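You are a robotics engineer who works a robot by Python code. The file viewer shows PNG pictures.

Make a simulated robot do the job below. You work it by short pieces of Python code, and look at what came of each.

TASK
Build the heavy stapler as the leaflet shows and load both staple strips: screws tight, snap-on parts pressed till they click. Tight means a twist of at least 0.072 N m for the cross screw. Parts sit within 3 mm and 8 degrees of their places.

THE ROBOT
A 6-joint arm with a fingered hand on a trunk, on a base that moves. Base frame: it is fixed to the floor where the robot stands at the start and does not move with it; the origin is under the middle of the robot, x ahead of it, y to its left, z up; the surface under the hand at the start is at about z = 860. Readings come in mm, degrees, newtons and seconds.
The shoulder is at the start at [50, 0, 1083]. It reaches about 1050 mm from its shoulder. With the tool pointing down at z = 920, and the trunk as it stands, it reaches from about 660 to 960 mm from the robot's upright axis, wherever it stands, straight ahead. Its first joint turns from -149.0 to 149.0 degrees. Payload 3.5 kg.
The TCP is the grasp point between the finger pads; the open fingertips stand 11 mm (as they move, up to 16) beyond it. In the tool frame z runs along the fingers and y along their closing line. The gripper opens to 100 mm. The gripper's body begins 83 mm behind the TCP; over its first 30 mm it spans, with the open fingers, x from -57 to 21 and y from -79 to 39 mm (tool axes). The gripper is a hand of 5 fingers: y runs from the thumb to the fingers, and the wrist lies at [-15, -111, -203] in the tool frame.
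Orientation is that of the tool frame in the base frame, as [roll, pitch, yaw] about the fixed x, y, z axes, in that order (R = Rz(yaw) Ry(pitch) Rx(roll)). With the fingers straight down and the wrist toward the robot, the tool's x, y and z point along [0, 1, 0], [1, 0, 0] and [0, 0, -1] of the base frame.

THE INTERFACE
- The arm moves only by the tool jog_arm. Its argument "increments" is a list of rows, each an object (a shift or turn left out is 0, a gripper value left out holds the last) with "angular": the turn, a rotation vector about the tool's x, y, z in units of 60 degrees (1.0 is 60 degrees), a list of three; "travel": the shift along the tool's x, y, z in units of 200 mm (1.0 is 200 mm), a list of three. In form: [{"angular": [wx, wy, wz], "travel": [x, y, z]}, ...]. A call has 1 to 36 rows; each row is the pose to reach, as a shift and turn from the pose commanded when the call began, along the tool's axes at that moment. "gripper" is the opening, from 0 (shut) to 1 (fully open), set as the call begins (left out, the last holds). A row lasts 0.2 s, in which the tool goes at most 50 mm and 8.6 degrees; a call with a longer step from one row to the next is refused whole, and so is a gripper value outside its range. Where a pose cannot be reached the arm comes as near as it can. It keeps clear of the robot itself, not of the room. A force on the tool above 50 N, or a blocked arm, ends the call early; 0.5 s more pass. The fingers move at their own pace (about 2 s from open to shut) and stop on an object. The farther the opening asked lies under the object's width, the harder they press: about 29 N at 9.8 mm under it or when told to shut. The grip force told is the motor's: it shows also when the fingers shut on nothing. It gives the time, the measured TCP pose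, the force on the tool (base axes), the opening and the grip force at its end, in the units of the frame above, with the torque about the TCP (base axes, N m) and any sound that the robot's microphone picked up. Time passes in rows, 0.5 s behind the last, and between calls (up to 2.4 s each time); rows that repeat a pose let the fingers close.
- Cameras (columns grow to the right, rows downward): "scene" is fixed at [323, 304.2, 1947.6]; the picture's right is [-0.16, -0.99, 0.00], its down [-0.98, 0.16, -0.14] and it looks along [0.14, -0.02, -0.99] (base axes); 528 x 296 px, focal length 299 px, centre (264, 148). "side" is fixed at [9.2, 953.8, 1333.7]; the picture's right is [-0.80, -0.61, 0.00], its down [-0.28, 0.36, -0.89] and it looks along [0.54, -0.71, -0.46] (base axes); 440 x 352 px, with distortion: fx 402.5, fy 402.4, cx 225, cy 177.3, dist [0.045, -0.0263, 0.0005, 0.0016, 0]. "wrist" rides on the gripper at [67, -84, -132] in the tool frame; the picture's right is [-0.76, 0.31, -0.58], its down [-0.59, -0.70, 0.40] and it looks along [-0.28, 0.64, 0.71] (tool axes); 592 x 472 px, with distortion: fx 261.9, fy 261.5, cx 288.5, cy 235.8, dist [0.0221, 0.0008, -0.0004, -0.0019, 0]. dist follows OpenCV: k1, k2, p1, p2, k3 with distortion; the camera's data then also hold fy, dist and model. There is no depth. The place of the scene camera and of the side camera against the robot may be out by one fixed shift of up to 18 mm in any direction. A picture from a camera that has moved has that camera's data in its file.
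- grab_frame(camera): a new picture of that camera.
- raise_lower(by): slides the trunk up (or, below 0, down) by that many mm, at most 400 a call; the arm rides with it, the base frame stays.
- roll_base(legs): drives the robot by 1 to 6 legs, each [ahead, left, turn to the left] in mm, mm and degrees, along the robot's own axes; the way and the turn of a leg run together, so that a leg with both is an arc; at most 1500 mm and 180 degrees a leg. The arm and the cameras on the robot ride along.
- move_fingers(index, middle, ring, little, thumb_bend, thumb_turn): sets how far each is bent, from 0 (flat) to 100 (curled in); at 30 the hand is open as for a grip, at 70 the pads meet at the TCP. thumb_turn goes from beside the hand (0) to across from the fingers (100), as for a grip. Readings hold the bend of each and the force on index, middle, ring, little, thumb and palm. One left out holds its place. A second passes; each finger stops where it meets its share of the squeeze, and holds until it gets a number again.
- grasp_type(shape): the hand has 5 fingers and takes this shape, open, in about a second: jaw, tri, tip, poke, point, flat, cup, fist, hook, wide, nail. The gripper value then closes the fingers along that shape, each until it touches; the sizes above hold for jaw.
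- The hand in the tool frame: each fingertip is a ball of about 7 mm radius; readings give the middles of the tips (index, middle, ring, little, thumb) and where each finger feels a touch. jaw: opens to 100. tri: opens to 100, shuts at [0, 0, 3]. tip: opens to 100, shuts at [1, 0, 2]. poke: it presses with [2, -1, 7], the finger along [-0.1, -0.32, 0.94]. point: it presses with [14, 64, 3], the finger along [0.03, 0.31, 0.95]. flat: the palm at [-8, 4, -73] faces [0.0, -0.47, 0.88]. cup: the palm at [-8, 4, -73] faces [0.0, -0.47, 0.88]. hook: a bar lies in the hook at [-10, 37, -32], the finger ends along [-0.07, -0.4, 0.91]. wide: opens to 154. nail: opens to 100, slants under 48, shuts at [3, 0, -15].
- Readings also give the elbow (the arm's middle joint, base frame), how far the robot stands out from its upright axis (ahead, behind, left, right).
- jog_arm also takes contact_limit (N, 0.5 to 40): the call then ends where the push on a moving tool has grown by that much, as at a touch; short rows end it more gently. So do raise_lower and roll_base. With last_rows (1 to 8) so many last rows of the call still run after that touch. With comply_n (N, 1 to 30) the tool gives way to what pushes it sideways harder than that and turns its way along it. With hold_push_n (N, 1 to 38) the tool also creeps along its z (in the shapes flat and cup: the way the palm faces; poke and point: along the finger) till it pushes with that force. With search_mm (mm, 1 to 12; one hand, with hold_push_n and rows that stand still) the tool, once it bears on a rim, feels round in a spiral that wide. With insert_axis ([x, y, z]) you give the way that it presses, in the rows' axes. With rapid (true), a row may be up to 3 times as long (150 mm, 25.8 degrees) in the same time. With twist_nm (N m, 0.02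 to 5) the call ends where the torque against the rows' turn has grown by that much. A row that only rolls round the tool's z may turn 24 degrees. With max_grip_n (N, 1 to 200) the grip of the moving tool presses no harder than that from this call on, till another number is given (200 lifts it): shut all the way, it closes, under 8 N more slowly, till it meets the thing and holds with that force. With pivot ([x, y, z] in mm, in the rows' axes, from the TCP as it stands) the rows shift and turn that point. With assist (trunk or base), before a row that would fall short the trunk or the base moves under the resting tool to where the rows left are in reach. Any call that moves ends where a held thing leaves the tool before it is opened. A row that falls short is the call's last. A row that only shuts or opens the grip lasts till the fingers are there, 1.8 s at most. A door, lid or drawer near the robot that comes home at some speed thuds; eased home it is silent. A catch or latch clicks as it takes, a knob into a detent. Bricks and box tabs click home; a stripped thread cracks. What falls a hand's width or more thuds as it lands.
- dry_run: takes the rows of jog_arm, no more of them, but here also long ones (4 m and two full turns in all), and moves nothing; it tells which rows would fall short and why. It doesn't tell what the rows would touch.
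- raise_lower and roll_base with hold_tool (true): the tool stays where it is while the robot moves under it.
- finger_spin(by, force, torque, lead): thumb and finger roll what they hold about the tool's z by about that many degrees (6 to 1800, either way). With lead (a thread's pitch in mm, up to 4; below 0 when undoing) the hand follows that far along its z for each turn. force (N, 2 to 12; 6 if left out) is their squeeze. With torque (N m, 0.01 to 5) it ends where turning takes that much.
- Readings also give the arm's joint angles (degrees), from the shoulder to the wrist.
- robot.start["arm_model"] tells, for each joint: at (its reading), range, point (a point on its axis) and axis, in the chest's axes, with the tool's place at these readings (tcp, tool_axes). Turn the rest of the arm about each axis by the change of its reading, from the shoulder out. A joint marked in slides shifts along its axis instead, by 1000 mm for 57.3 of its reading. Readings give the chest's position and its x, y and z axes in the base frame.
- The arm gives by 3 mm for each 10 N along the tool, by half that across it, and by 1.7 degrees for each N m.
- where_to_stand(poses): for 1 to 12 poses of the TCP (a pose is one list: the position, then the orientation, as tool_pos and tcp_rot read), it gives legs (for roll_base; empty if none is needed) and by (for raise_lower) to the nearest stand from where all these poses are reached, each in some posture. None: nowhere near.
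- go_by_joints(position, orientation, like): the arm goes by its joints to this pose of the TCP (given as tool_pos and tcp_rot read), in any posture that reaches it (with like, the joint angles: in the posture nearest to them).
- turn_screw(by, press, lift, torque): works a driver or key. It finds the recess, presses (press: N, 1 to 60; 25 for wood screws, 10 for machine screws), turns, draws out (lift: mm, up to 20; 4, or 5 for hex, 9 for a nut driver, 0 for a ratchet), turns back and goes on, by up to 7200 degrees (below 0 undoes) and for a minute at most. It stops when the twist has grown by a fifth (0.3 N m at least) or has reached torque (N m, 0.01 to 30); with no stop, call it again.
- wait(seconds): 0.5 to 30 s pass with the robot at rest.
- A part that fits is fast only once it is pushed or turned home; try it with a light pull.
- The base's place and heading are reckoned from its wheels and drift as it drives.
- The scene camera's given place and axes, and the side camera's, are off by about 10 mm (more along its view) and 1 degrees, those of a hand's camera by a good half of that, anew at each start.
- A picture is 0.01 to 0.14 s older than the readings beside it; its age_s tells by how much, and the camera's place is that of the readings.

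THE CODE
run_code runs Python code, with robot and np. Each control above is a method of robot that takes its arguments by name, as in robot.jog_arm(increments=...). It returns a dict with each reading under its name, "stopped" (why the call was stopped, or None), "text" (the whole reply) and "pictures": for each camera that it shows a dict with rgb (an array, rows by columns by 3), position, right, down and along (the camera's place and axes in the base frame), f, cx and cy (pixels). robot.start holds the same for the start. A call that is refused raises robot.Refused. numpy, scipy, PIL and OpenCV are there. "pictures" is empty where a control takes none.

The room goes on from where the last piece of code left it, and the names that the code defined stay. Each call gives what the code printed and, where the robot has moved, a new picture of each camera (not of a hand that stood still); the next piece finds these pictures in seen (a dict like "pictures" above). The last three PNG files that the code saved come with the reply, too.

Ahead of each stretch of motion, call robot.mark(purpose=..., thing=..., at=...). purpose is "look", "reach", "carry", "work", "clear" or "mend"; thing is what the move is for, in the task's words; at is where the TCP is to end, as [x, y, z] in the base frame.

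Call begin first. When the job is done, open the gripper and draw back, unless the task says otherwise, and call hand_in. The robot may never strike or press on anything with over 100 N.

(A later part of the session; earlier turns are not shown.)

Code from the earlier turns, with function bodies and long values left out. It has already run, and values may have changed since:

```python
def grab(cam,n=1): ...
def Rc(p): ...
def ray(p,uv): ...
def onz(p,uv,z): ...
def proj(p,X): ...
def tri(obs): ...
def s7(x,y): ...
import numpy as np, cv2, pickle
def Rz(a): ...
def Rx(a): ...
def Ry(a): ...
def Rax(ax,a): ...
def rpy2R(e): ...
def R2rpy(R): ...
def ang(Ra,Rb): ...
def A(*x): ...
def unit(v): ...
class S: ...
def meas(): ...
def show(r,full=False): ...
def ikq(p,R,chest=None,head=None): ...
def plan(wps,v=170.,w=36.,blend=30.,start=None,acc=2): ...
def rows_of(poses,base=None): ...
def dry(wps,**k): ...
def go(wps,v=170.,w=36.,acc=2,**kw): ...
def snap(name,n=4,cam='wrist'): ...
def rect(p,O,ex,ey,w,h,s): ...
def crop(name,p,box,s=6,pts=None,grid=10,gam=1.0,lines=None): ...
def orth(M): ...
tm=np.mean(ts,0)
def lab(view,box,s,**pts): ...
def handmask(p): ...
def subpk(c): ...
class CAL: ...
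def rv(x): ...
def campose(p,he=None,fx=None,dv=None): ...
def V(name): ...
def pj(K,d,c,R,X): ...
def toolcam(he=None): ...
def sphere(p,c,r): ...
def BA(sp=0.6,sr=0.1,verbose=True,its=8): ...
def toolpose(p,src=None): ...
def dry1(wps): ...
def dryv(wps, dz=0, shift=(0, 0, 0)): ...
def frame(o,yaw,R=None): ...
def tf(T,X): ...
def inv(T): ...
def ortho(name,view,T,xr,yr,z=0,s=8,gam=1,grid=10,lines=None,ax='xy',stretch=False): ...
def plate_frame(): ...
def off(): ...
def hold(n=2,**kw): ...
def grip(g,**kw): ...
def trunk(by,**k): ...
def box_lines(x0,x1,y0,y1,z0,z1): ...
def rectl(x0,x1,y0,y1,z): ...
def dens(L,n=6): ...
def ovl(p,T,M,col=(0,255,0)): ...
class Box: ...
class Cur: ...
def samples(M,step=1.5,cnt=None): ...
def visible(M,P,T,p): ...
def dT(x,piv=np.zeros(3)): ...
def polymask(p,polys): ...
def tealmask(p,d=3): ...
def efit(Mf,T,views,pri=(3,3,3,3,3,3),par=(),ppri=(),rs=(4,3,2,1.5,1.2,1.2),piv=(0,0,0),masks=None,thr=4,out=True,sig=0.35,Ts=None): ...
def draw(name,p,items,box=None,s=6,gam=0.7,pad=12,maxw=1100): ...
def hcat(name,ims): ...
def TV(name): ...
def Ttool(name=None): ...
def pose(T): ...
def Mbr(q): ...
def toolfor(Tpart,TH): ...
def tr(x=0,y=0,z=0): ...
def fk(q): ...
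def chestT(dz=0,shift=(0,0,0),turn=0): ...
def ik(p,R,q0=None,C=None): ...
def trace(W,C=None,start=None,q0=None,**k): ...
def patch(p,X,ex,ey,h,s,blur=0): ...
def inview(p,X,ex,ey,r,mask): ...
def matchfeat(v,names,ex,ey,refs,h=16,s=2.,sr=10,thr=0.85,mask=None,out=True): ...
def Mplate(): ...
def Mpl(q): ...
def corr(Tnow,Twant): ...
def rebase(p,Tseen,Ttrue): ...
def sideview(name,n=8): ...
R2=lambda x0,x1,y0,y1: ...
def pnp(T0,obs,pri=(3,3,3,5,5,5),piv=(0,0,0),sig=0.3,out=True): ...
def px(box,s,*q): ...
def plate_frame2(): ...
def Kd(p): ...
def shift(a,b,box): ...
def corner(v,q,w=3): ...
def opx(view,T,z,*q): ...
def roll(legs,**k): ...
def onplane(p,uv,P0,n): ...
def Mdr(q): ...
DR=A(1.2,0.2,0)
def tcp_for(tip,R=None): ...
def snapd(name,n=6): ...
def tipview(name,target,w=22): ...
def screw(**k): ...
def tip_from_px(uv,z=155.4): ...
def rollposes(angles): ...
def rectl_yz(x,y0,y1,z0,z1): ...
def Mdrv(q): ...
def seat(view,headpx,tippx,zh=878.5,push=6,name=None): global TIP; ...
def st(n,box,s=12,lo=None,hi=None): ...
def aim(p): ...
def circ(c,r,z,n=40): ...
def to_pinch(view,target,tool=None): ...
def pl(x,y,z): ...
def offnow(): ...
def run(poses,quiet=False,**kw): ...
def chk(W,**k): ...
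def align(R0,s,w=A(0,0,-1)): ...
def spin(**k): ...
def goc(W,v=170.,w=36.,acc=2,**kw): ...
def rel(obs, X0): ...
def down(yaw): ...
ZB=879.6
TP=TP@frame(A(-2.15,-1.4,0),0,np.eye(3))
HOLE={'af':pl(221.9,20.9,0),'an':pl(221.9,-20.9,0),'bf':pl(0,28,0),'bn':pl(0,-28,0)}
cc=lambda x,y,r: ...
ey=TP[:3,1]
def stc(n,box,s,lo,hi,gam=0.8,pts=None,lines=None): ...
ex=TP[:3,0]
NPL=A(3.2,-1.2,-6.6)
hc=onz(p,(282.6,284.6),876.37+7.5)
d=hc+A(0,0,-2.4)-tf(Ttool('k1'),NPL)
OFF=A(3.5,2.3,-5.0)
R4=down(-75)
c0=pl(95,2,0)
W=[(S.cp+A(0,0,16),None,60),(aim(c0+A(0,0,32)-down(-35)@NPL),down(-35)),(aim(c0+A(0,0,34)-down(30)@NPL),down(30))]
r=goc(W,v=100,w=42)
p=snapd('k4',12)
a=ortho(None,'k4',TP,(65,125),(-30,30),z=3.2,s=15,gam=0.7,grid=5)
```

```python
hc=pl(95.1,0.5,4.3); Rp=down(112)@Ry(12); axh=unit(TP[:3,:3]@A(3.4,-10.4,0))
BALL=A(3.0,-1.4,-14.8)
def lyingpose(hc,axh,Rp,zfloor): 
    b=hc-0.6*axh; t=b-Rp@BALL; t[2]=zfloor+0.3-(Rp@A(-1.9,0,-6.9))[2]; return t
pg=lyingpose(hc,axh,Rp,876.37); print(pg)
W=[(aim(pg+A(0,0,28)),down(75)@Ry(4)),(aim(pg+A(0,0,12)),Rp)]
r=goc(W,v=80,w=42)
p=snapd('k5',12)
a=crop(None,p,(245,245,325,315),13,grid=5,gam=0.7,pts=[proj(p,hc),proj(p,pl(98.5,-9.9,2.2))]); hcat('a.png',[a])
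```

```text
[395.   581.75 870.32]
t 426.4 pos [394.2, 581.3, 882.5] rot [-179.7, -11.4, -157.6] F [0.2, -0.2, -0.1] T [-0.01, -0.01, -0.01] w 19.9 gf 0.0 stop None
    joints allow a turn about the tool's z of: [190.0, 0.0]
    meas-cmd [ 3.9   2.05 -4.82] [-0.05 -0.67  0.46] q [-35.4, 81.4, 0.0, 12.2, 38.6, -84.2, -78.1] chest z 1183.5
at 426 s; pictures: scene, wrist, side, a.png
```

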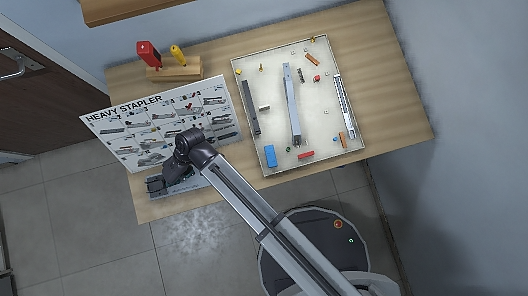

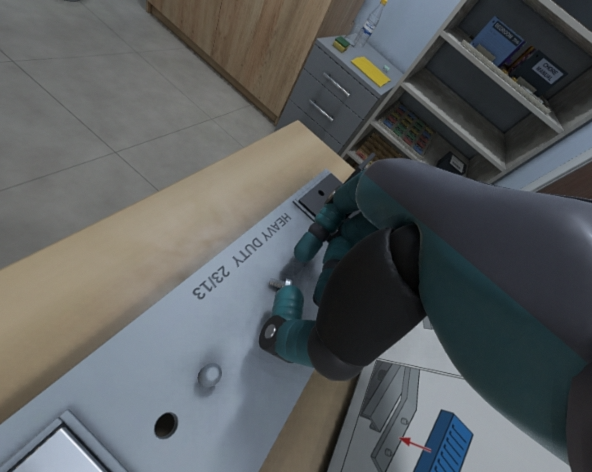

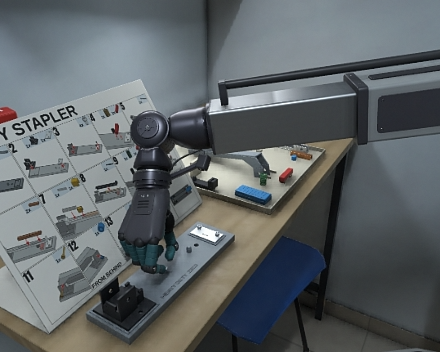

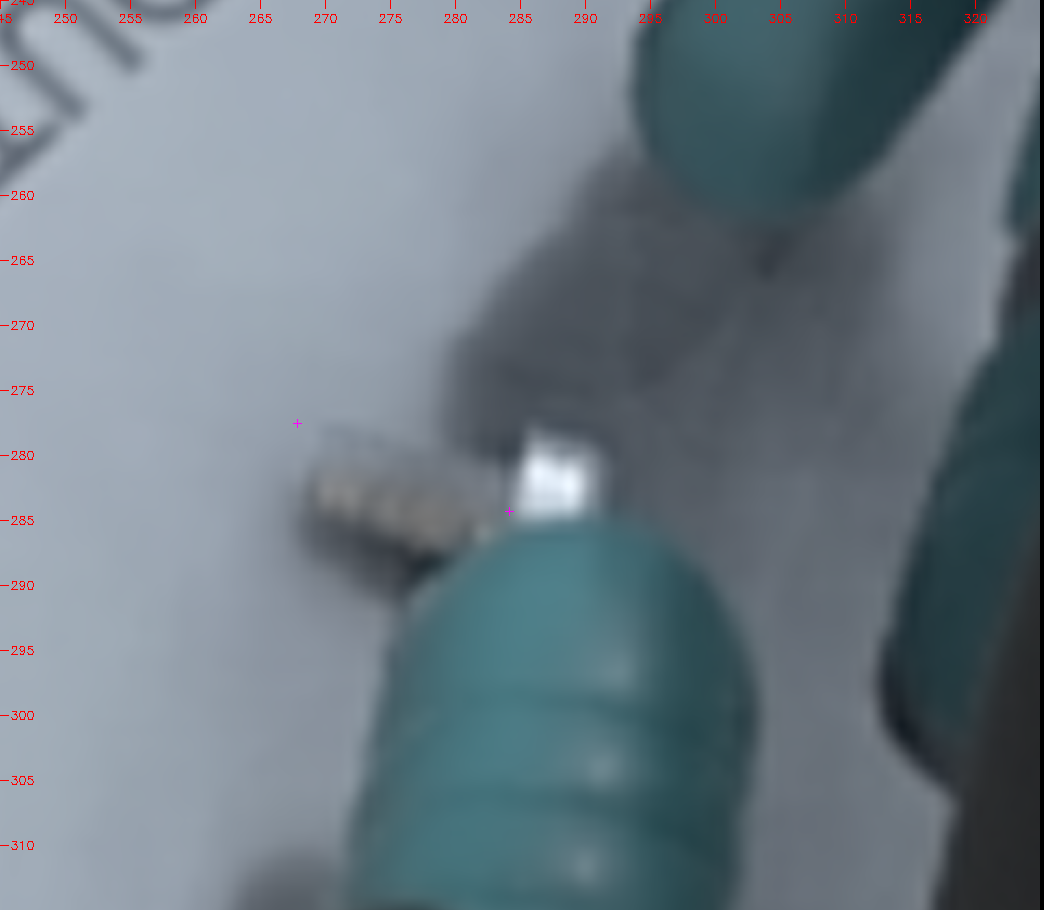

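```python
hc=onz(p,(286.8,285.3),876.37+4.3); tp_=onz(p,(269.3,280.7),876.37+2.2); axh=unit((tp_-hc)*A(1,1,0)); print(hc,tp_,np.degrees(np.arctan2(axh[1],axh[0]))-90)
d=lyingpose(hc,axh,Ttool('k5')[:3,:3],876.37)-Ttool('k5')[:3,3]; print(d)
pt=S.cp+d
r=goc([(pt+A(0,0,3),None,25),(pt+A(0,0,-2.5),None,8)],contact_limit=1.4,acc=1); print(r['fingertips'],pt-S.cp)
p=snapd('k6',12)
a=crop(None,p,(255,240,335,310),13,grid=5,gam=0.7,pts=[proj(p,hc)]); hcat('a.png',[a])
```

```text
[396.7  581.24 880.67] [387.16 575.19 878.57] -237.60498905638664
[  1.48   1.8  -12.39]
t 428.2 pos [395.2, 581.9, 869.8] rot [-179.7, -11.5, -157.8] F [0.6, -0.6, 0.6] T [-0.01, 0.0, 0.0] w 19.6 gf 0.1 stop stopped in row 7: the force on the tool changed by as much as was asked; the commanded pose now lies on the row's line, as far along as the tool got
    joints allow a turn about the tool's z of: [190.0, -60.0] | stopped in row 7: the force on the tool changed by as much as was asked; the commanded pose now lies on the row's line, as far along as the tool got
    meas-cmd [ 3.5  2.3 -5. ] [-0.08 -0.57  0.26] q [-35.5, 80.4, 0.0, 12.5, 38.6, -83.4, -78.5] chest z 1183.5
[[3.6, 16.9, -13.6], [-8.9, -11.3, -32.0], [-24.0, -17.5, -40.8], [-33.2, -16.1, -48.7], [1.8, -17.8, -15.0]] [0.08 1.45 0.12]
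at 428 s; pictures: scene, wrist, side, a.png
```

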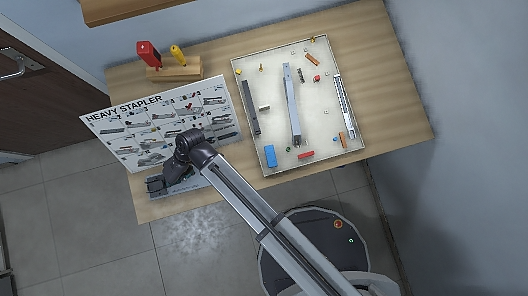

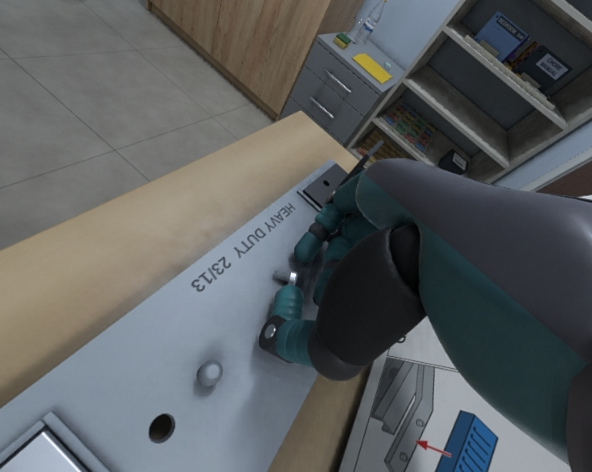

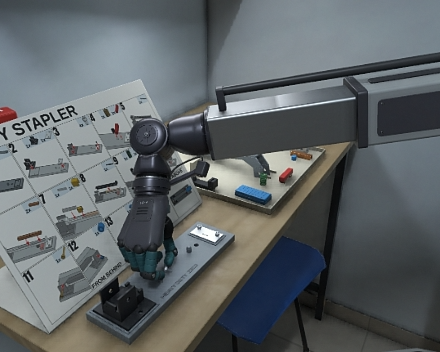

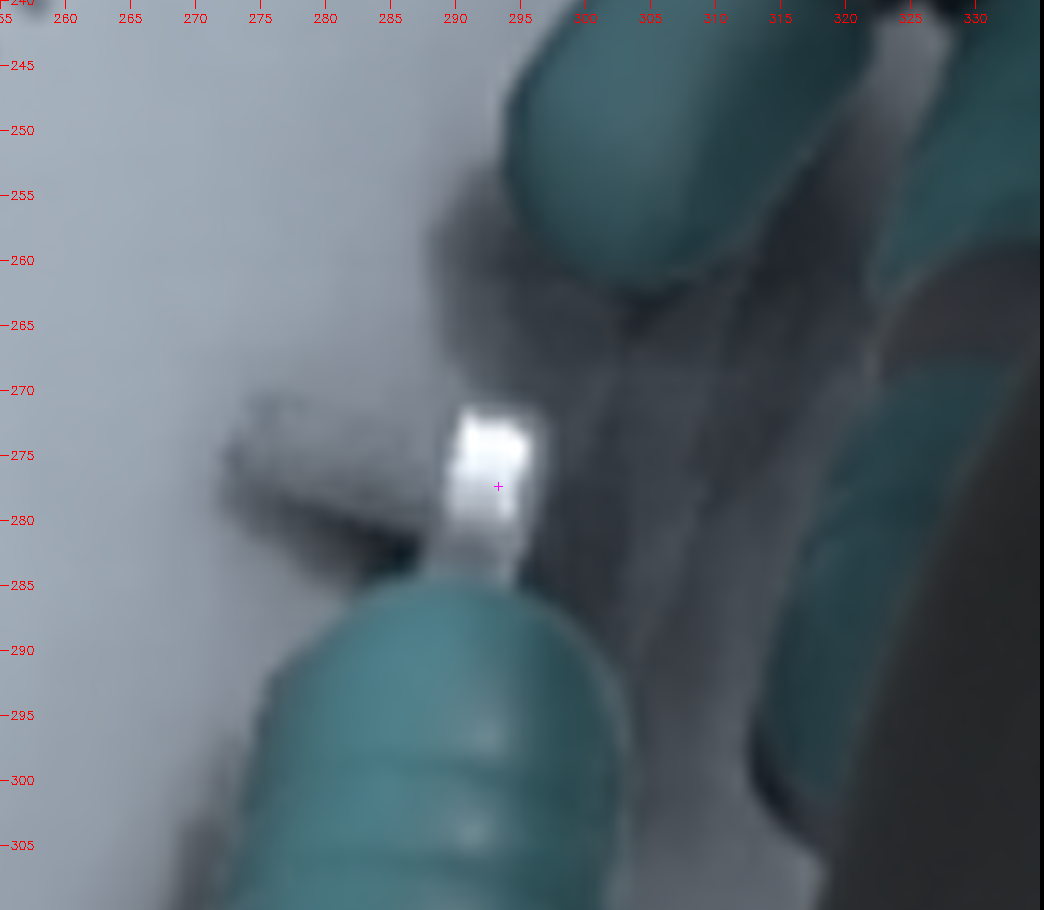

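```python
Tt=Ttool('k6'); hc=onz(p,(292.3,278.8),Tt[2,3]+7.2+4.0); ht=tf(inv(Tt),hc); print(hc,ht,tf(inv(Tt),onz(p,(273.2,274.6),hc[2]-2.1)))
d=Tt[:3,:3]@A(ht[0]-3.0,ht[1]+1.3,0); d[2]=0; print(d)
r=run([(S.cp+d,S.cR)]*15,gripper=0,max_grip_n=4,hold_push_n=1.5); print(r['fingertips'],r['finger forces'])
robot.mark(purpose='carry',thing='third cross screw',at=list(HOLE['bn']+A(0,0,14)))
r=goc([(S.cp+A(0,0,8),None,25),(S.cp+A(0,0,32)-8*ey,down(104)@Ry(0),60)],acc=1,max_grip_n=2.5); print(r['fingertips'],r['finger forces'])
p=snapd('k7',12)
q=snap('k7s',24,'side'); q['fixed']='side'; u=proj(V('k7s'),tf(Ttool('k7'),A(5,0,-10)))
a=crop(None,p,(255,240,335,310),11,grid=5,gam=0.7); b=crop(None,q,(u[0]-18,u[1]-18,u[0]+18,u[1]+14),24,grid=5,gam=0.7); hcat('a.png',[a,b])
```

```text
[396.9  579.57 881.31] [  2.57  -2.56 -10.89] [13.03 -5.08 -6.61]
[ 0.87 -1.01  0.  ]
t 431.4 pos [395.8, 581.9, 869.4] rot [-179.7, -11.5, -157.8] F [-0.7, -0.5, 1.4] T [0.02, 0.01, 0.02] w 0.7 gf 3.9 stop None
    mean force: [0.15, -0.06, 1.41] | touch: [[3.4, 3.8, -12.2], -, -, -, [3.7, -3.8, -10.8]] | joints allow a turn about the tool's z of: [190.0, -60.0]
    meas-cmd [ 3.5  2.3 -5. ] [-0.08 -0.57  0.26] q [-35.4, 80.4, 0.0, 12.5, 38.6, -83.5, -78.6] chest z 1183.5
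[[4.6, 6.9, -17.1], [-7.4, -14.6, -41.7], [-23.1, -19.1, -49.3], [-31.9, -17.1, -58.5], [2.2, -9.7, -15.6]] [3.7, 0.0, 0.0, 0.0, 3.7, 0.1]
t 432.9 pos [388.6, 581.6, 901.0] rot [-179.8, 0.6, -165.7] F [0.1, 0.7, -0.3] T [0.0, -0.01, -0.02] w 0.1 gf 2.8 stop None
    touch: [[4.9, 3.3, -9.8], -, -, -, [5.2, -4.8, -7.9]] | joints allow a turn about the tool's z of: [200.0, -80.0]
    meas-cmd [ 4.27  2.74 -5.4 ] [-0.05 -0.63  0.3 ] q [-36.9, 82.8, 0.0, 8.6, 35.7, -70.3, -76.1] chest z 1183.5
[[4.0, 5.5, -15.4], [-8.1, -14.9, -39.9], [-22.6, -18.4, -47.1], [-32.3, -17.2, -56.8], [2.2, -9.7, -15.6]] [3.2, 0.0, 0.0, 0.0, 2.8, 0.0]
at 433 s; pictures: scene, wrist, side, a.png
```

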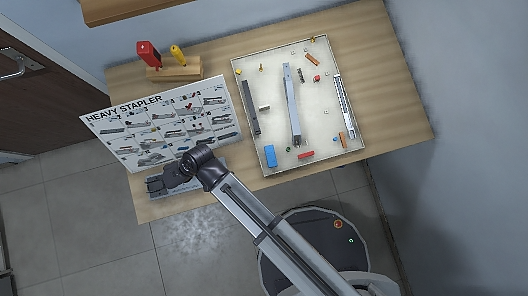

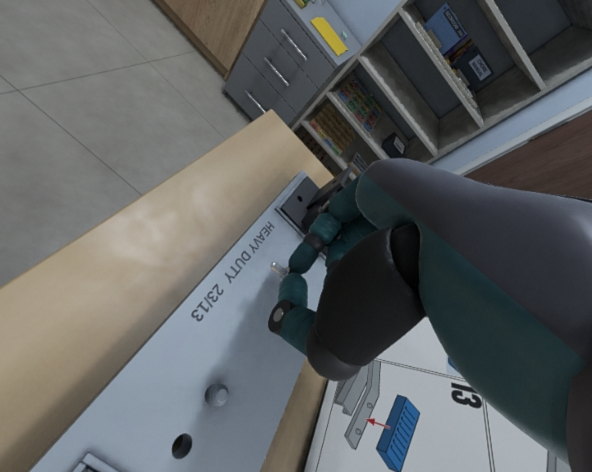

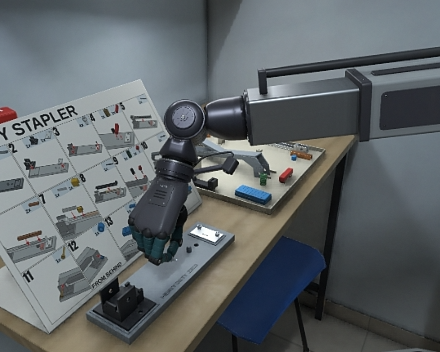

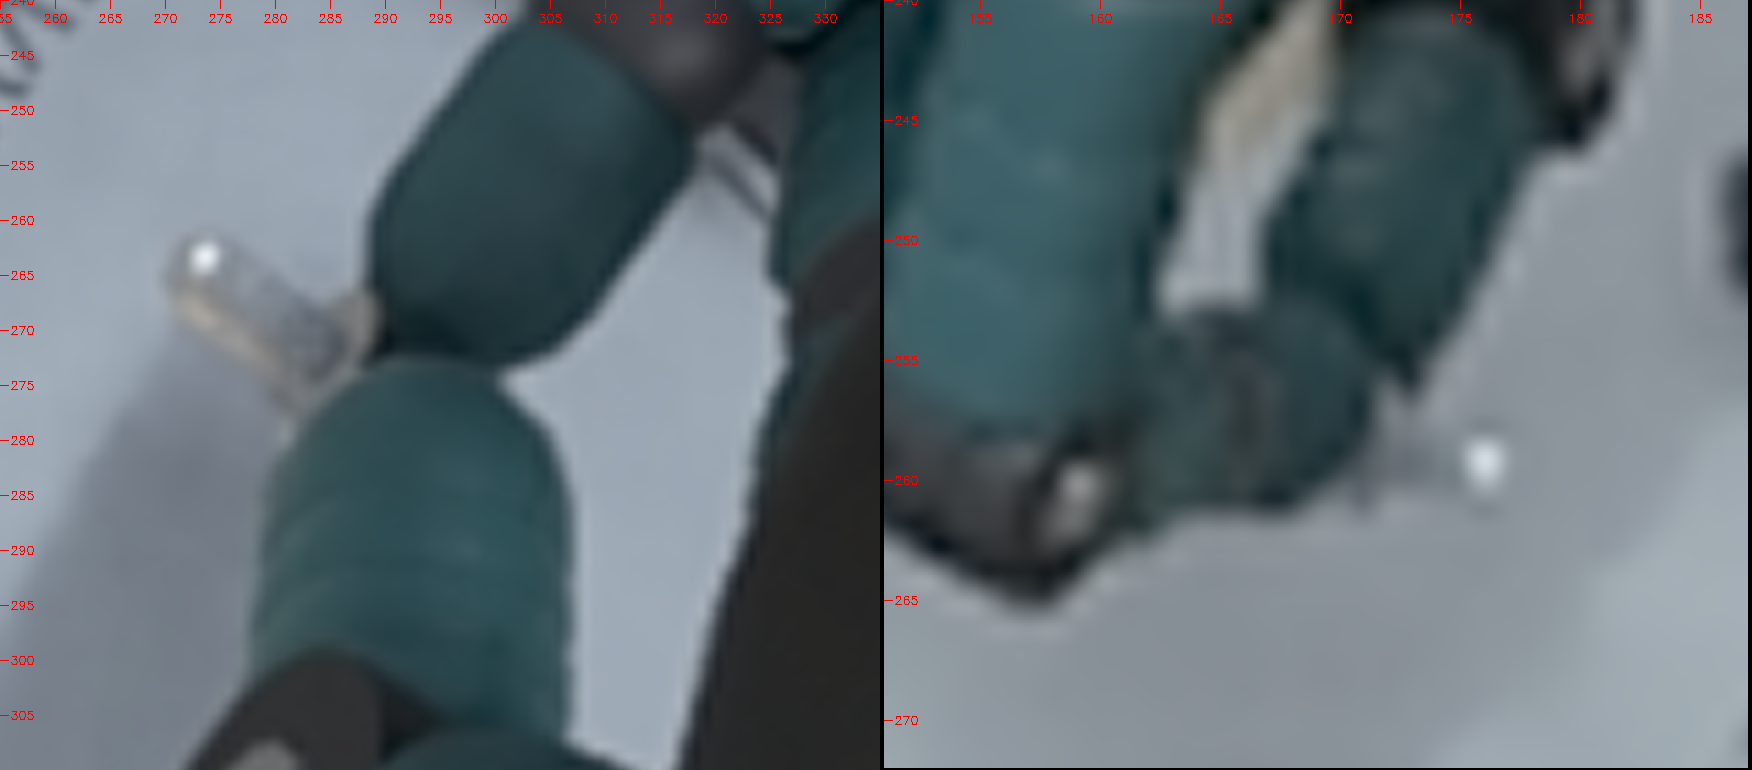

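```python
import inspect
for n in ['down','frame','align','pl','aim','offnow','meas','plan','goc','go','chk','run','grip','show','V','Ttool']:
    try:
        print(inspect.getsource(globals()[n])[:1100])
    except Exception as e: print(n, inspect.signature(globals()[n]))
print(list(S.views.keys())[-20:])
hcat('a.png',[st('k7',(250,235,320,300),10),st('k7s',(155,240,195,275),18)])
```

```text
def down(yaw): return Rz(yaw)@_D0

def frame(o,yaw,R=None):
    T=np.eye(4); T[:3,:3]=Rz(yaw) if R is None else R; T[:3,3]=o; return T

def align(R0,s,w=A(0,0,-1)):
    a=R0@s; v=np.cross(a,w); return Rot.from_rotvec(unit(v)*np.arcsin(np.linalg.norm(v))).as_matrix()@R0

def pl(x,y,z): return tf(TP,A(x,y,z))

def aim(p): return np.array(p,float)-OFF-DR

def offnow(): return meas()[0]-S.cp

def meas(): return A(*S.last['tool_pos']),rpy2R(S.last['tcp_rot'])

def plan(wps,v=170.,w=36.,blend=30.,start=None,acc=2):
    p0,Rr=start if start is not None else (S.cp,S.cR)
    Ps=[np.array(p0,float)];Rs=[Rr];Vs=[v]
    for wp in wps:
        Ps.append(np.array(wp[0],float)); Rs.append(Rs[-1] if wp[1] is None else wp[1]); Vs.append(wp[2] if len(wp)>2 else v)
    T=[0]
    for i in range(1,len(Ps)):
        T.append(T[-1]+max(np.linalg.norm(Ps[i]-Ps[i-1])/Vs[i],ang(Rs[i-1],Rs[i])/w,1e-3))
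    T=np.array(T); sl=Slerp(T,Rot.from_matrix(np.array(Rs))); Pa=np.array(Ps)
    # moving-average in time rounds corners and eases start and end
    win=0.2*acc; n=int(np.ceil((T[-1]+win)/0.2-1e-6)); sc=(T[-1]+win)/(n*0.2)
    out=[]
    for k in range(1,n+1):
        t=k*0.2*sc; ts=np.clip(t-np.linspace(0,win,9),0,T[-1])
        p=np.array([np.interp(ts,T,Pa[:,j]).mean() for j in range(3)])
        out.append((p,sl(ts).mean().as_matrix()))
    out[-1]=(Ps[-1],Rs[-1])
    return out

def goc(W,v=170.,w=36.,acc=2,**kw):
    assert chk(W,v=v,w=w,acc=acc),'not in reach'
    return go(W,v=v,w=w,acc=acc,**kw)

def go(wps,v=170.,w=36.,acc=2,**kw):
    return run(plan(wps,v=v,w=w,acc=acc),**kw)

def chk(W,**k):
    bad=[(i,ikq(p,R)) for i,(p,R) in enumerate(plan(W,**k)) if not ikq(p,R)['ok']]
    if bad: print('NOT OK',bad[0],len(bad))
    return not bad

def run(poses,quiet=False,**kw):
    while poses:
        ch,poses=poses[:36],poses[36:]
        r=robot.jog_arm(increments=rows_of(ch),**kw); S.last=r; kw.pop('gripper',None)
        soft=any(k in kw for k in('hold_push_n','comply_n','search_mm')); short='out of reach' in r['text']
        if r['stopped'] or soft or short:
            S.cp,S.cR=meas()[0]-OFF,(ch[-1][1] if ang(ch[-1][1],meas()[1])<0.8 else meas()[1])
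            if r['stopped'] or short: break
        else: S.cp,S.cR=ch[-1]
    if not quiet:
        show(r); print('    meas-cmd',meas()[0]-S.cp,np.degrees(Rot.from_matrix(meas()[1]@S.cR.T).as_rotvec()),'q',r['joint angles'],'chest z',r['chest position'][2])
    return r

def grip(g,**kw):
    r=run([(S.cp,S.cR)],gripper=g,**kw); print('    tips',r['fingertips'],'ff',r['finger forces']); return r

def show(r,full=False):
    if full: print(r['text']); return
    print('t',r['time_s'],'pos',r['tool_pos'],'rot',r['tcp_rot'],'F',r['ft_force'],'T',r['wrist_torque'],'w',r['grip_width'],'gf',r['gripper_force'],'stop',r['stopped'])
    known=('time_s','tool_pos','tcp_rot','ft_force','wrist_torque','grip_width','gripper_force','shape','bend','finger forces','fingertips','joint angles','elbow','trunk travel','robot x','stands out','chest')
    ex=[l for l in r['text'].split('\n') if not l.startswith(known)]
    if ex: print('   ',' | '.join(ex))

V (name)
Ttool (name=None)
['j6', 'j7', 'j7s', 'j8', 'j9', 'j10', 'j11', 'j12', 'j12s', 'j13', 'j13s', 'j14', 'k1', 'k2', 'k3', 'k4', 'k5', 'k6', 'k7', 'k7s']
at 433 s; pictures: a.png
```

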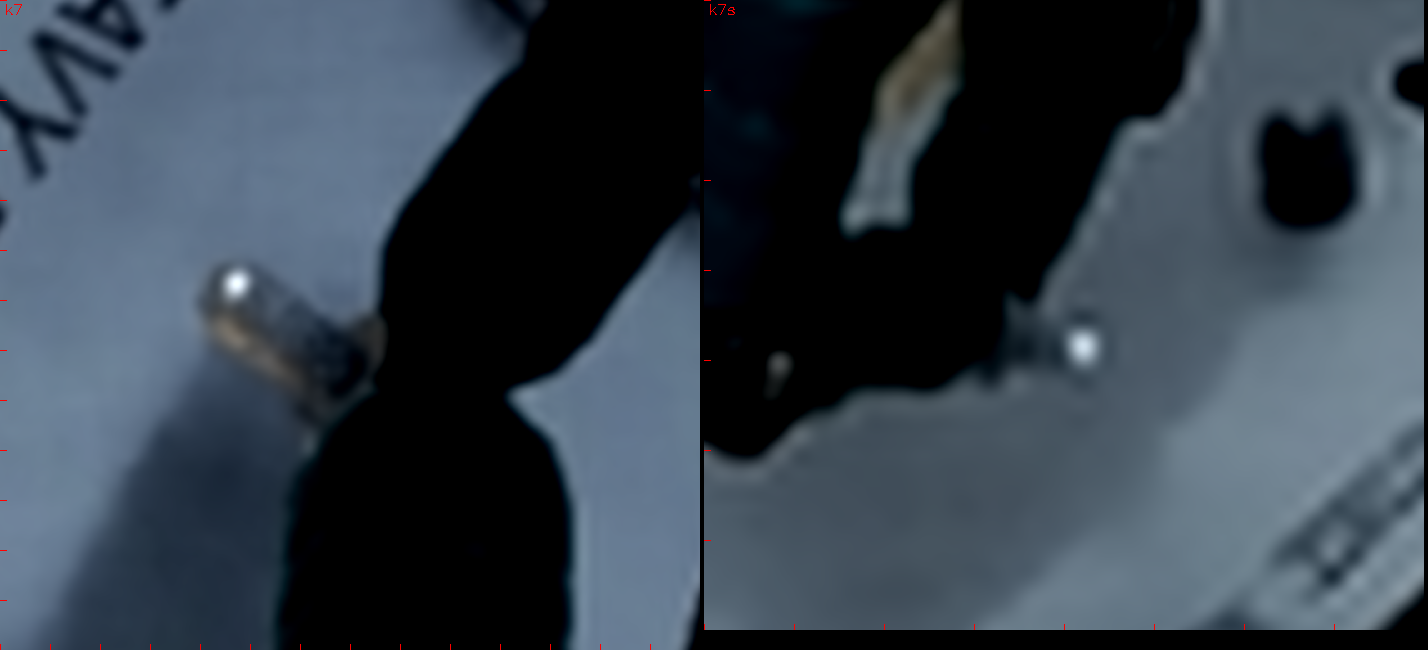

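```python
v1,v2=V('k7'),V('k7s'); Tt=Ttool('k7')
H0=tf(Tt,A(6.5,-0.8,-9))
print(proj(v1,H0),proj(v2,H0))
X,e=rel([(v1,(284.3,273.2),(271.2,263.0)),(v2,(171.3,258.7),(177.3,259.3))],H0)
d=Tt[:3,:3].T@(X-H0); print(d,np.linalg.norm(d),e, np.degrees(np.arctan2(d[0],d[2])),np.degrees(np.arctan2(d[1],d[0])))
tc=toolcam()
for z in (-11,-10,-9,-8,-7,-6): print(z,onz(tc,(284.3,273.2),z).round(1),onz(tc,(271.2,263.0),z).round(1))
for beta in (70,80,90):
  for yaw in (85,95,105):
    R=down(yaw)@Ry(-beta); p=HOLE['bn']+A(0,0,12)-R@A(17,-0.5,-8)
    print(beta,yaw,p.round(),ikq(p,R), tf(inv(TP),p+R@A(67,-84,-132)).round(), tf(inv(TP),p+R@A(-15,-111,-203)).round())
```

```text
[286.33 273.71] [170.2  258.78]
[10.89 -0.8  -1.74] 11.057359914934704 [array([0.1, 0. ]), array([0., 0.])] 99.09487062294225 -4.202734833497193
-11 [  8.8  -2.7 -11. ] [ 18.8  -2.3 -11. ]
-10 [  8.3  -2.1 -10. ] [ 18.4  -1.6 -10. ]
-9 [ 7.9 -1.4 -9. ] [18.  -0.9 -9. ]
-8 [ 7.4 -0.7 -8. ] [17.7 -0.2 -8. ]
-7 [ 6.9  0.  -7. ] [17.3  0.4 -7. ]
-6 [ 6.5  0.7 -6. ] [16.9  1.1 -6. ]
70 85 [371. 672. 902.] {'L': 572, 'el': np.float64(-20.3), 'az': np.float64(62.4), 'j6': np.float64(27.7), 'ok': True} [  58. -174.    7.] [  78. -217.  109.]
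70 95 [371. 674. 902.] {'L': 557, 'el': np.float64(-20.9), 'az': np.float64(59.0), 'j6': np.float64(15.5), 'ok': True} [  83. -162.    7.] [ 110. -201.  109.]
70 105 [371. 676. 902.] {'L': 548, 'el': np.float64(-21.2), 'az': np.float64(55.2), 'j6': np.float64(5.6), 'ok': True} [ 105. -146.    7.] [ 138. -179.  109.]
80 85 [369. 672. 904.] {'L': 579, 'el': np.float64(-23.4), 'az': np.float64(63.8), 'j6': np.float64(33.9), 'ok': True} [  59. -172.  -16.] [  75. -231.   77.]
80 95 [369. 674. 904.] {'L': 561, 'el': np.float64(-24.2), 'az': np.float64(60.3), 'j6': np.float64(23.7), 'ok': True} [  83. -159.  -16.] [ 109. -215.   77.]
80 105 [368. 676. 904.] {'L': 551, 'el': np.float64(-24.7), 'az': np.float64(56.2), 'j6': np.float64(17.1), 'ok': True} [ 104. -143.  -16.] [ 140. -193.   77.]
90 85 [366. 672. 905.] {'L': 591, 'el': np.float64(-26.5), 'az': np.float64(64.7), 'j6': np.float64(41.2), 'ok': True} [  60. -165.  -38.] [  74. -240.   44.]
90 95 [366. 674. 905.] {'L': 571, 'el': np.float64(-27.4), 'az': np.float64(61.1), 'j6': np.float64(33.1), 'ok': True} [  83. -152.  -38.] [ 109. -224.   44.]
90 105 [366. 675. 905.] {'L': 560, 'el': np.float64(-28.0), 'az': np.float64(56.9), 'j6': np.float64(28.5), 'ok': True} [ 103. -136.  -38.] [ 142. -202.   44.]
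at 433 s; pictures: none, as the robot has not moved
```

```python
TIPS=A(17.5,0.0,-7.7)
Rb=down(95.3)@Ry(-84); Rm=down(100)@Ry(-50)
pm=aim(pl(55,-33,24))-Rm@TIPS; pb=aim(pl(0,-29,3.2+8))-Rb@TIPS
W=[(pm,Rm),(pb,Rb)]
Q=trace(W,w=41,q0=np.array(S.last['joint angles']))
for p,R in plan(W,w=41): 
    T=inv(TP)@frame(p+OFF+DR,0,R); print(tf(T,TIPS).round(),tf(T,A(67,-84,-132)).round(),tf(T,A(21,-40,-83)).round())
robot.mark(purpose='carry',thing='cross screw to the near bracket hole',at=(pb+OFF).tolist())
r=goc(W,w=41,contact_limit=None) if False else goc(W,w=41)
snapd('l1'); q=snap('l1s',6,'side'); q['fixed']='side'
print(S.last['text'].split('touch')[1][:80])
p=V('l1'); Tt=Ttool('l1')
hc=circ(HOLE['bn'],3.25,ZB)
u=proj(V('l1s'),HOLE['bn'])
hcat('a.png',[stc('l1',(235,220,315,300),10,10,200,pts=[proj(p,tf(Tt,TIPS))],lines=[proj(p,hc)]),st('l1s',(int(u[0])-22,int(u[1])-28,int(u[0])+22,int(u[1])+16),18,20,200)])
print(tf(inv(TP),tf(Tt,TIPS)))
```

```text
n 13 min [ -61.    64.7    0.     1.9 -135.9  -68.9  -81.5] max [-37.3  83.2   0.    8.   35.4  -6.9  54.5] end [ -61.    64.7    0.     4.4 -135.9  -27.2   54.5] bad []
[ 94. -23.  32.] [185. -64. 155.] [135. -24. 108.]
[ 90. -25.  32.] [182. -78. 149.] [131. -33. 106.]
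[ 84. -27.  30.] [177. -96. 138.] [126. -45. 102.]
[ 78. -29.  29.] [ 171. -112.  125.] [121. -57.  97.]
[ 71. -31.  27.] [ 166. -127.  110.] [115. -67.  91.]
[ 65. -32.  26.] [ 159. -139.   93.] [109. -77.  83.]
[ 58. -33.  24.] [ 152. -149.   76.] [102. -86.  74.]
[ 48. -33.  22.] [ 141. -156.   56.] [ 93. -92.  64.]
[ 37. -32.  19.] [ 128. -160.   36.] [ 80. -98.  52.]
[ 24. -31.  16.] [ 113. -162.   15.] [  67. -101.   40.]
[ 12. -30.  14.] [  98. -161.   -6.] [  53. -104.   28.]
[  3. -29.  12.] [  88. -159.  -20.] [  44. -104.   19.]
[  0. -29.  11.] [  84. -158.  -25.] [  40. -104.   16.]
t 435.0 pos [375.8, 616.5, 905.2] rot [-179.7, 44.9, -169.5] F [-0.5, 1.0, -0.4] T [0.0, 0.02, 0.0] w 0.1 gf 2.4 stop stopped in row 9: the held thing left the tool; the commanded pose is now the measured one
    joints allow a turn about the tool's z of: [10.0, -140.0] | stopped in row 9: the held thing left the tool; the commanded pose is now the measured one
    meas-cmd [ 3.5  2.3 -5. ] [0. 0. 0.] q [-48.6, 76.5, 0.0, 2.5, 18.1, -22.4, -80.6] chest z 1183.5
Traceback (most recent call last):
  File "code174", line 11, in <module>
    print(S.last['text'].split('touch')[1][:80])
          ~~~~~~~~~~~~~~~~~~~~~~~~~~~~~^^^
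IndexError: list index out of range
at 435 s; pictures: scene, wrist, side
```

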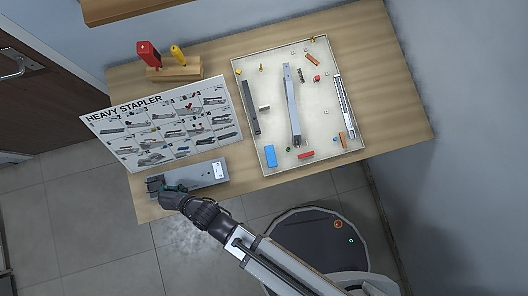

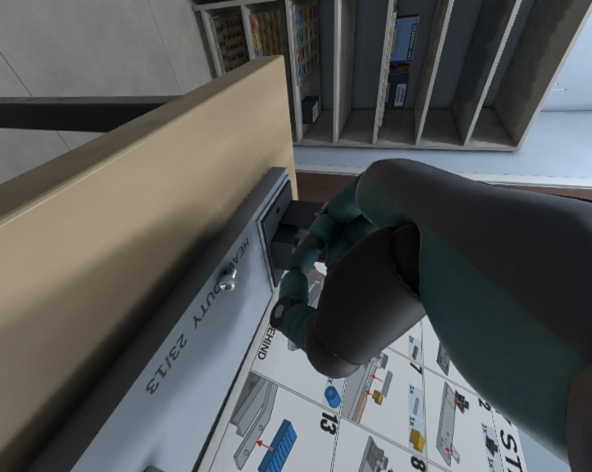

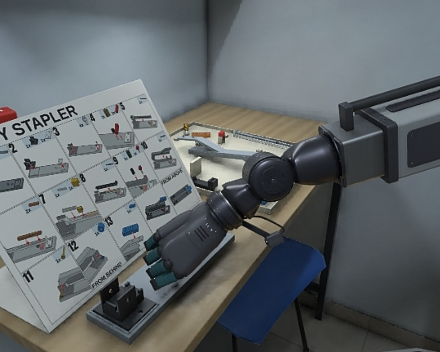

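```python
snapd('l2',6); q=snap('l2s',6,'side'); q['fixed']='side'
print(S.last['text'])
hcat('a.png',[st('l1',(200,245,260,310),10,20,220),st('l2',(200,245,260,310),10,20,220)])
ortho('b.png','l2',TP,(-10,130),(-50,50),z=3,s=8)
```

```text
time_s: 435.0
tool_pos: [375.8, 616.5, 905.2]
tcp_rot: [-179.7, 44.9, -169.5]
ft_force: [-0.5, 1.0, -0.4]
wrist_torque: [0.0, 0.02, 0.0]
grip_width: 0.1
gripper_force: 2.4
shape: nail
bend: [79.0, 96.0, 97.0, 100.0, 48.0, 100.0]
finger forces: [0.0, 0.1, 0.0, 0.1, 0.0, 0.1]
fingertips: [[5.8, 4.5, -16.6], [-8.1, -14.9, -39.9], [-23.8, -18.5, -46.6], [-33.7, -17.4, -54.0], [3.4, -8.4, -15.3]]
joint angles: [-48.6, 76.5, 0.0, 2.5, 18.1, -22.4, -80.6]
elbow: [200.7, 410.0, 1085.3]
joints allow a turn about the tool's z of: [10.0, -140.0]
trunk travel left (down, up): [-678.0, 32.0]
robot x, y, heading: [-118.7, 101.4, 0.1]
stands out: [508.0, 333.0, 560.0, 313.0]
chest position: [-122.1, 100.6, 1183.5]
chest axes: [[1.0, 0.0021, 0.0011], [-0.0021, 1.0, -0.0016], [-0.0011, 0.0016, 1.0]]
stopped in row 9: the held thing left the tool; the commanded pose is now the measured one
at 435 s; pictures: a.png, b.png
```

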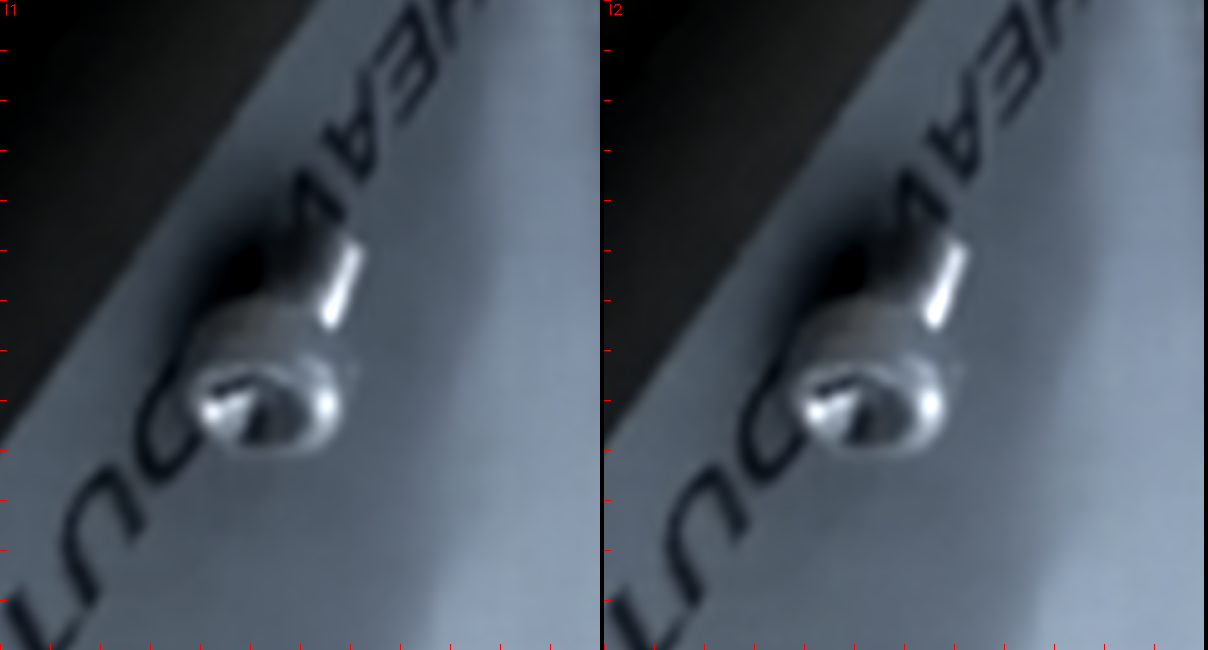

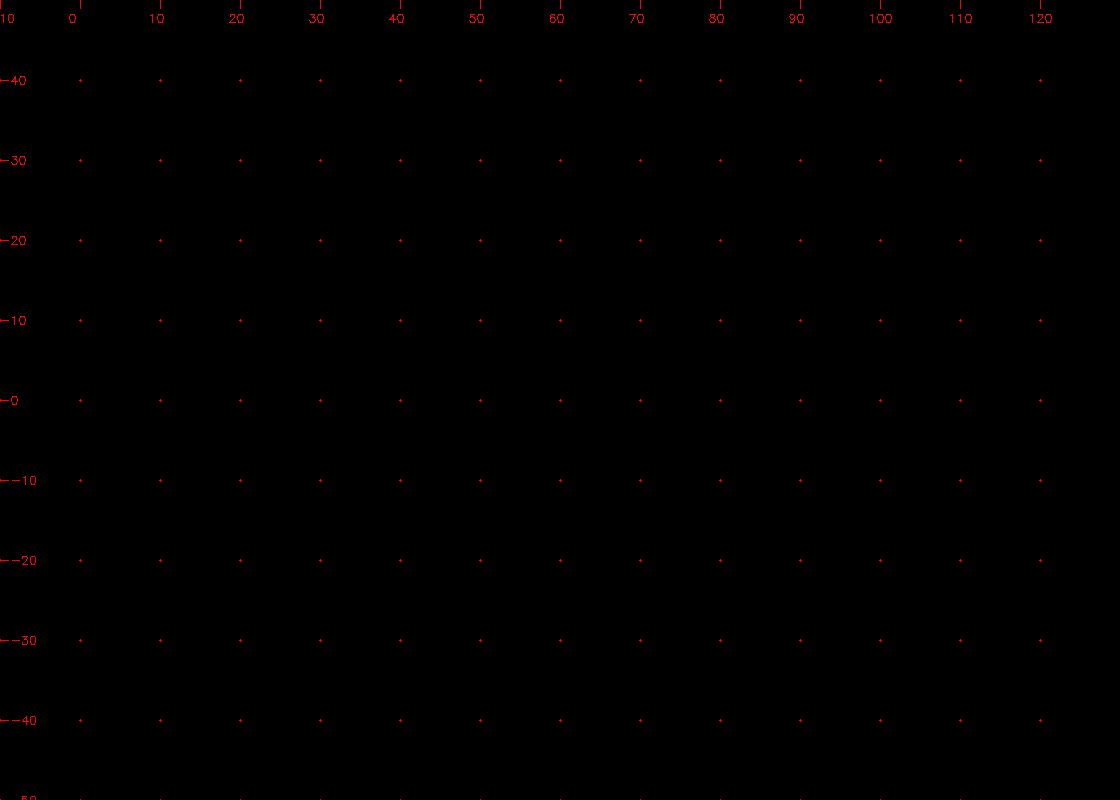

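```python
p=V('l2'); print(p['position'],p['along'],S.views['l2']['position'],S.views['l2']['along'])
print(proj(p,pl(70,-25,3)))
for uv,z in [((226.7,285.8),4.3),((232.5,271.5),2.3),((228,279),4)]:
    print(tf(inv(TP),onz(p,uv,TP[2,3]+z)))
```

```text
[198.26 614.96 951.76] [-0.47  0.86 -0.21] [253.1 509.  953.6] [ 0.58  0.75 -0.31]
[ 671.82 -308.11]
[-114.53 -222.71    4.3 ]
[-122.94 -234.44    2.3 ]
[-114.8  -227.19    4.  ]
at 435 s; pictures: none, as the robot has not moved
```

```python
import dis
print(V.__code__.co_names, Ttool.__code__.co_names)
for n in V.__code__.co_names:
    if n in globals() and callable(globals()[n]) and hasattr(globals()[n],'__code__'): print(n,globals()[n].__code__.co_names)
p=V('k7'); print(p['position'],S.views['k7']['position'],p['along'],S.views['k7']['along'])
print(S.views['l2']['tp'],S.views['l2']['tR'],S.views['l2']['cR'])
print(Ttool('l2'))
print({k:(v if not isinstance(v,dict) else len(v)) for k,v in vars(CAL).items() if not k.startswith('__')})
```

```text
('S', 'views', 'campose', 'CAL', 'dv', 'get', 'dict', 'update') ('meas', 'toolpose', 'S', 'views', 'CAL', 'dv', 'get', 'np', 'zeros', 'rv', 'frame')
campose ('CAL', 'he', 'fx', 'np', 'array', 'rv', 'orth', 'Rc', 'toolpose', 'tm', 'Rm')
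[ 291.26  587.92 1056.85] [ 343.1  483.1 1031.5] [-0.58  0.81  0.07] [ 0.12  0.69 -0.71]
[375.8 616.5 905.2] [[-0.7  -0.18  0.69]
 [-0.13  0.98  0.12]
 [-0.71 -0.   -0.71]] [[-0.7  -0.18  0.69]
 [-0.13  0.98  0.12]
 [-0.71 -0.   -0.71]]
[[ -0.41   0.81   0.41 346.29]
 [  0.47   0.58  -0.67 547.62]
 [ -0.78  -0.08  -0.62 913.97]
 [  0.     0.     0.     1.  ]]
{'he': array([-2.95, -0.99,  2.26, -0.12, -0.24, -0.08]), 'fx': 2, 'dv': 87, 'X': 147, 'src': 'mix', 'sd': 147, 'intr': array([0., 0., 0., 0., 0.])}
at 435 s; pictures: none, as the robot has not moved
```

```python
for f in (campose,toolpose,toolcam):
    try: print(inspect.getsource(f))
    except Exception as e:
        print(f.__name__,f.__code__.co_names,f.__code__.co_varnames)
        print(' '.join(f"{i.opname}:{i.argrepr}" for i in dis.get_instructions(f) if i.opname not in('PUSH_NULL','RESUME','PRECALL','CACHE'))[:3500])
print(tm, tc)
```

```text
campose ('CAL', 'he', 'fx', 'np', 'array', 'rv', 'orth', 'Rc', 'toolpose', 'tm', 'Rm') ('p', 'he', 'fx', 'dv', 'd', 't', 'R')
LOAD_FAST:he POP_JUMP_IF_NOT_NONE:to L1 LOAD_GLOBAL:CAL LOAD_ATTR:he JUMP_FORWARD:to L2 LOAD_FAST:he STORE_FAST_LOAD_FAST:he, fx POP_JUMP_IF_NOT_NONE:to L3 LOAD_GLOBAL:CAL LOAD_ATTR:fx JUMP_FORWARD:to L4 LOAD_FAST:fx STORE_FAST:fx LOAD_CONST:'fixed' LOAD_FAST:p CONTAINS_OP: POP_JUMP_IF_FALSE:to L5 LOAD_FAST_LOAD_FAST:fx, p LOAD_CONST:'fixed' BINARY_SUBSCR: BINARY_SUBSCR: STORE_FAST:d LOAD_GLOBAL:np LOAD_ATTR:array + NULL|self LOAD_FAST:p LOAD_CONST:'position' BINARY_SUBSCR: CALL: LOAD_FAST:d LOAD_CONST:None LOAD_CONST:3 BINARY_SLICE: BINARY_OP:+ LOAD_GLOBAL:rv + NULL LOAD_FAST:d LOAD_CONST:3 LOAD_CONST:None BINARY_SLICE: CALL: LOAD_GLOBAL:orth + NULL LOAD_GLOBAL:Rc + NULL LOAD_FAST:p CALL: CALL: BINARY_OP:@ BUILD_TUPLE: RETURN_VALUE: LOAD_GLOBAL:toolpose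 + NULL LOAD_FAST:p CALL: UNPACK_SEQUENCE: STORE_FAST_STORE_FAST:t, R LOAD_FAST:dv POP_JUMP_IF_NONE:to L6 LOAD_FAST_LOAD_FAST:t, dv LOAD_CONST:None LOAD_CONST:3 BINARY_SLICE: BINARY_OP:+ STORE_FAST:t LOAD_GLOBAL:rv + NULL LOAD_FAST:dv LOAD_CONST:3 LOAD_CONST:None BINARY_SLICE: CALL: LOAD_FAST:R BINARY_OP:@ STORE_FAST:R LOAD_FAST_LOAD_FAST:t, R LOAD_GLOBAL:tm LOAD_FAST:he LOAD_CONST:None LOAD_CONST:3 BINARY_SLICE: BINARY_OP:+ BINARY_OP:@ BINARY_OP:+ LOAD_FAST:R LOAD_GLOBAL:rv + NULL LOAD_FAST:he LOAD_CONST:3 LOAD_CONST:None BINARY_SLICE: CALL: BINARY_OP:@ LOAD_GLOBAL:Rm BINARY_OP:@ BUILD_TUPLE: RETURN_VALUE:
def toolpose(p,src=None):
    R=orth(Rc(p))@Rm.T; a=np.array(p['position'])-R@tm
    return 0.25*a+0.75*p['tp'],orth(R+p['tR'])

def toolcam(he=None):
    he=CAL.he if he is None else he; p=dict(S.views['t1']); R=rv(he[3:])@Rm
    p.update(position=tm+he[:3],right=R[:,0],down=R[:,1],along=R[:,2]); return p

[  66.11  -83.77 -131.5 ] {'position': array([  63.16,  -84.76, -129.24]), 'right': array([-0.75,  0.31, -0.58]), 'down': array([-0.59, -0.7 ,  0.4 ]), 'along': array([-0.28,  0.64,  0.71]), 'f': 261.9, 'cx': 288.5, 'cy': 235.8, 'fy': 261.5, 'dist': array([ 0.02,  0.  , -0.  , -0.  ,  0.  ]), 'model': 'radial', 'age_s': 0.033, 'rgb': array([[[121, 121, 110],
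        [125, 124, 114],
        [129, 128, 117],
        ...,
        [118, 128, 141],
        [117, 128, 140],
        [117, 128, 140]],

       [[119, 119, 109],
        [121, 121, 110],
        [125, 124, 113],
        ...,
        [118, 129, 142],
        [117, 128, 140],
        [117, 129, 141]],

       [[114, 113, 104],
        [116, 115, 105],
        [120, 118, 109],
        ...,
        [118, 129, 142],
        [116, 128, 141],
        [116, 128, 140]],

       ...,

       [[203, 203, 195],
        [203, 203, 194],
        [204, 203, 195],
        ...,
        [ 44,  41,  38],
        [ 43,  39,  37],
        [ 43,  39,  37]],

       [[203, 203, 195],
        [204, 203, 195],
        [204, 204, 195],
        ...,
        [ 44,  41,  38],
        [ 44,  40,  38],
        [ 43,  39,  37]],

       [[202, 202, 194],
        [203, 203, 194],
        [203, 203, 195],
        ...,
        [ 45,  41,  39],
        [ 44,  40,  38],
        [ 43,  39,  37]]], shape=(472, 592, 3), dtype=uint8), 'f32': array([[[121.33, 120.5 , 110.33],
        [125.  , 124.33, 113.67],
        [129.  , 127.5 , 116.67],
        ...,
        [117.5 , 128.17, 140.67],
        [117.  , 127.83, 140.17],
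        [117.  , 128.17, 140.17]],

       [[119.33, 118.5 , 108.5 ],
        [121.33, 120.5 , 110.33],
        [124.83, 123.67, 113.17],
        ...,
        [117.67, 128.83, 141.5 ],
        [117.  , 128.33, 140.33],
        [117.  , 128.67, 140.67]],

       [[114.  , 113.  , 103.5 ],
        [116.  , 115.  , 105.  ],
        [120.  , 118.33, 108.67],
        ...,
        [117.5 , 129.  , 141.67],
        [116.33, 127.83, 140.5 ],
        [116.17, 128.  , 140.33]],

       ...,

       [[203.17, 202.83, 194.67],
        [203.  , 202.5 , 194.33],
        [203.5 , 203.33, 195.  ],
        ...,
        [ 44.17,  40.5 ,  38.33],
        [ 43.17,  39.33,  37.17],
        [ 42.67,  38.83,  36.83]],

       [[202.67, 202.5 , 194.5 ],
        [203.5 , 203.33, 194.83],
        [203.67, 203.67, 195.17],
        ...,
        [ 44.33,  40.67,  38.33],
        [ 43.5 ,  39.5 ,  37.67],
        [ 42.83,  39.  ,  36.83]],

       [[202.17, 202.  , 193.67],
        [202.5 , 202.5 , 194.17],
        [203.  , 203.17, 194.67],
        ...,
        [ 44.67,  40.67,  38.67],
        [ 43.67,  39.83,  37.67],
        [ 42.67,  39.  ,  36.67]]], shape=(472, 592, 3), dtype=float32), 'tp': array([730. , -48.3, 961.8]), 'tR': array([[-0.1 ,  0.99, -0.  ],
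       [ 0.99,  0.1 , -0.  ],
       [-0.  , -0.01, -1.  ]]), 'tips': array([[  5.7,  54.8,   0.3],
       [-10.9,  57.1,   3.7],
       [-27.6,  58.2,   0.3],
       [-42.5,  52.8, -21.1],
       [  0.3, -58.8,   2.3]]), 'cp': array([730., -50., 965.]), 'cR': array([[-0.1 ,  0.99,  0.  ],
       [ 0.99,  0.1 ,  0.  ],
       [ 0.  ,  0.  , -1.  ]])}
at 435 s; pictures: none, as the robot has not moved
```

```python
Rm=rv(CAL.he[3:]).T@np.c_[tc['right'],tc['down'],tc['along']]; _Rm=Rm.copy(); _tm=tm.copy()
print(Rm, V('k7')['position'],S.views['k7']['position'])
import types
used=set()
for n,f in list(globals().items()):
    if isinstance(f,types.FunctionType):
        for i in dis.get_instructions(f):
            if i.opname=='LOAD_GLOBAL' and i.argval in globals() and not callable(globals()[i.argval]) and not isinstance(globals()[i.argval],types.ModuleType): used.add(i.argval)
print(sorted(used))
p=V('l2')
for uv,z in [((226.7,285.8),4.3),((232.5,271.5),2.3),((228,279),4)]:
    print(tf(inv(TP),onz(p,uv,TP[2,3]+z)))
ortho('b.png','l2',TP,(-10,130),(-50,50),z=3,s=8)
```

```text
[[-0.76 -0.59 -0.28]
 [ 0.31 -0.7   0.64]
 [-0.58  0.4   0.71]] [ 347.87  483.92 1029.71] [ 343.1  483.1 1031.5]
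['AM', 'BALL', 'DR', 'KNOWN', 'OBS', 'OFF', 'PIN', 'Rm', 'TIP', 'TIPOBS', 'TP', 'TPs', '_D0', 'robot', 'tm']
[ 80.51 -31.58   4.3 ]
[ 70.13 -31.41   2.3 ]
[ 77.43 -33.68   4.  ]
at 435 s; pictures: b.png
```

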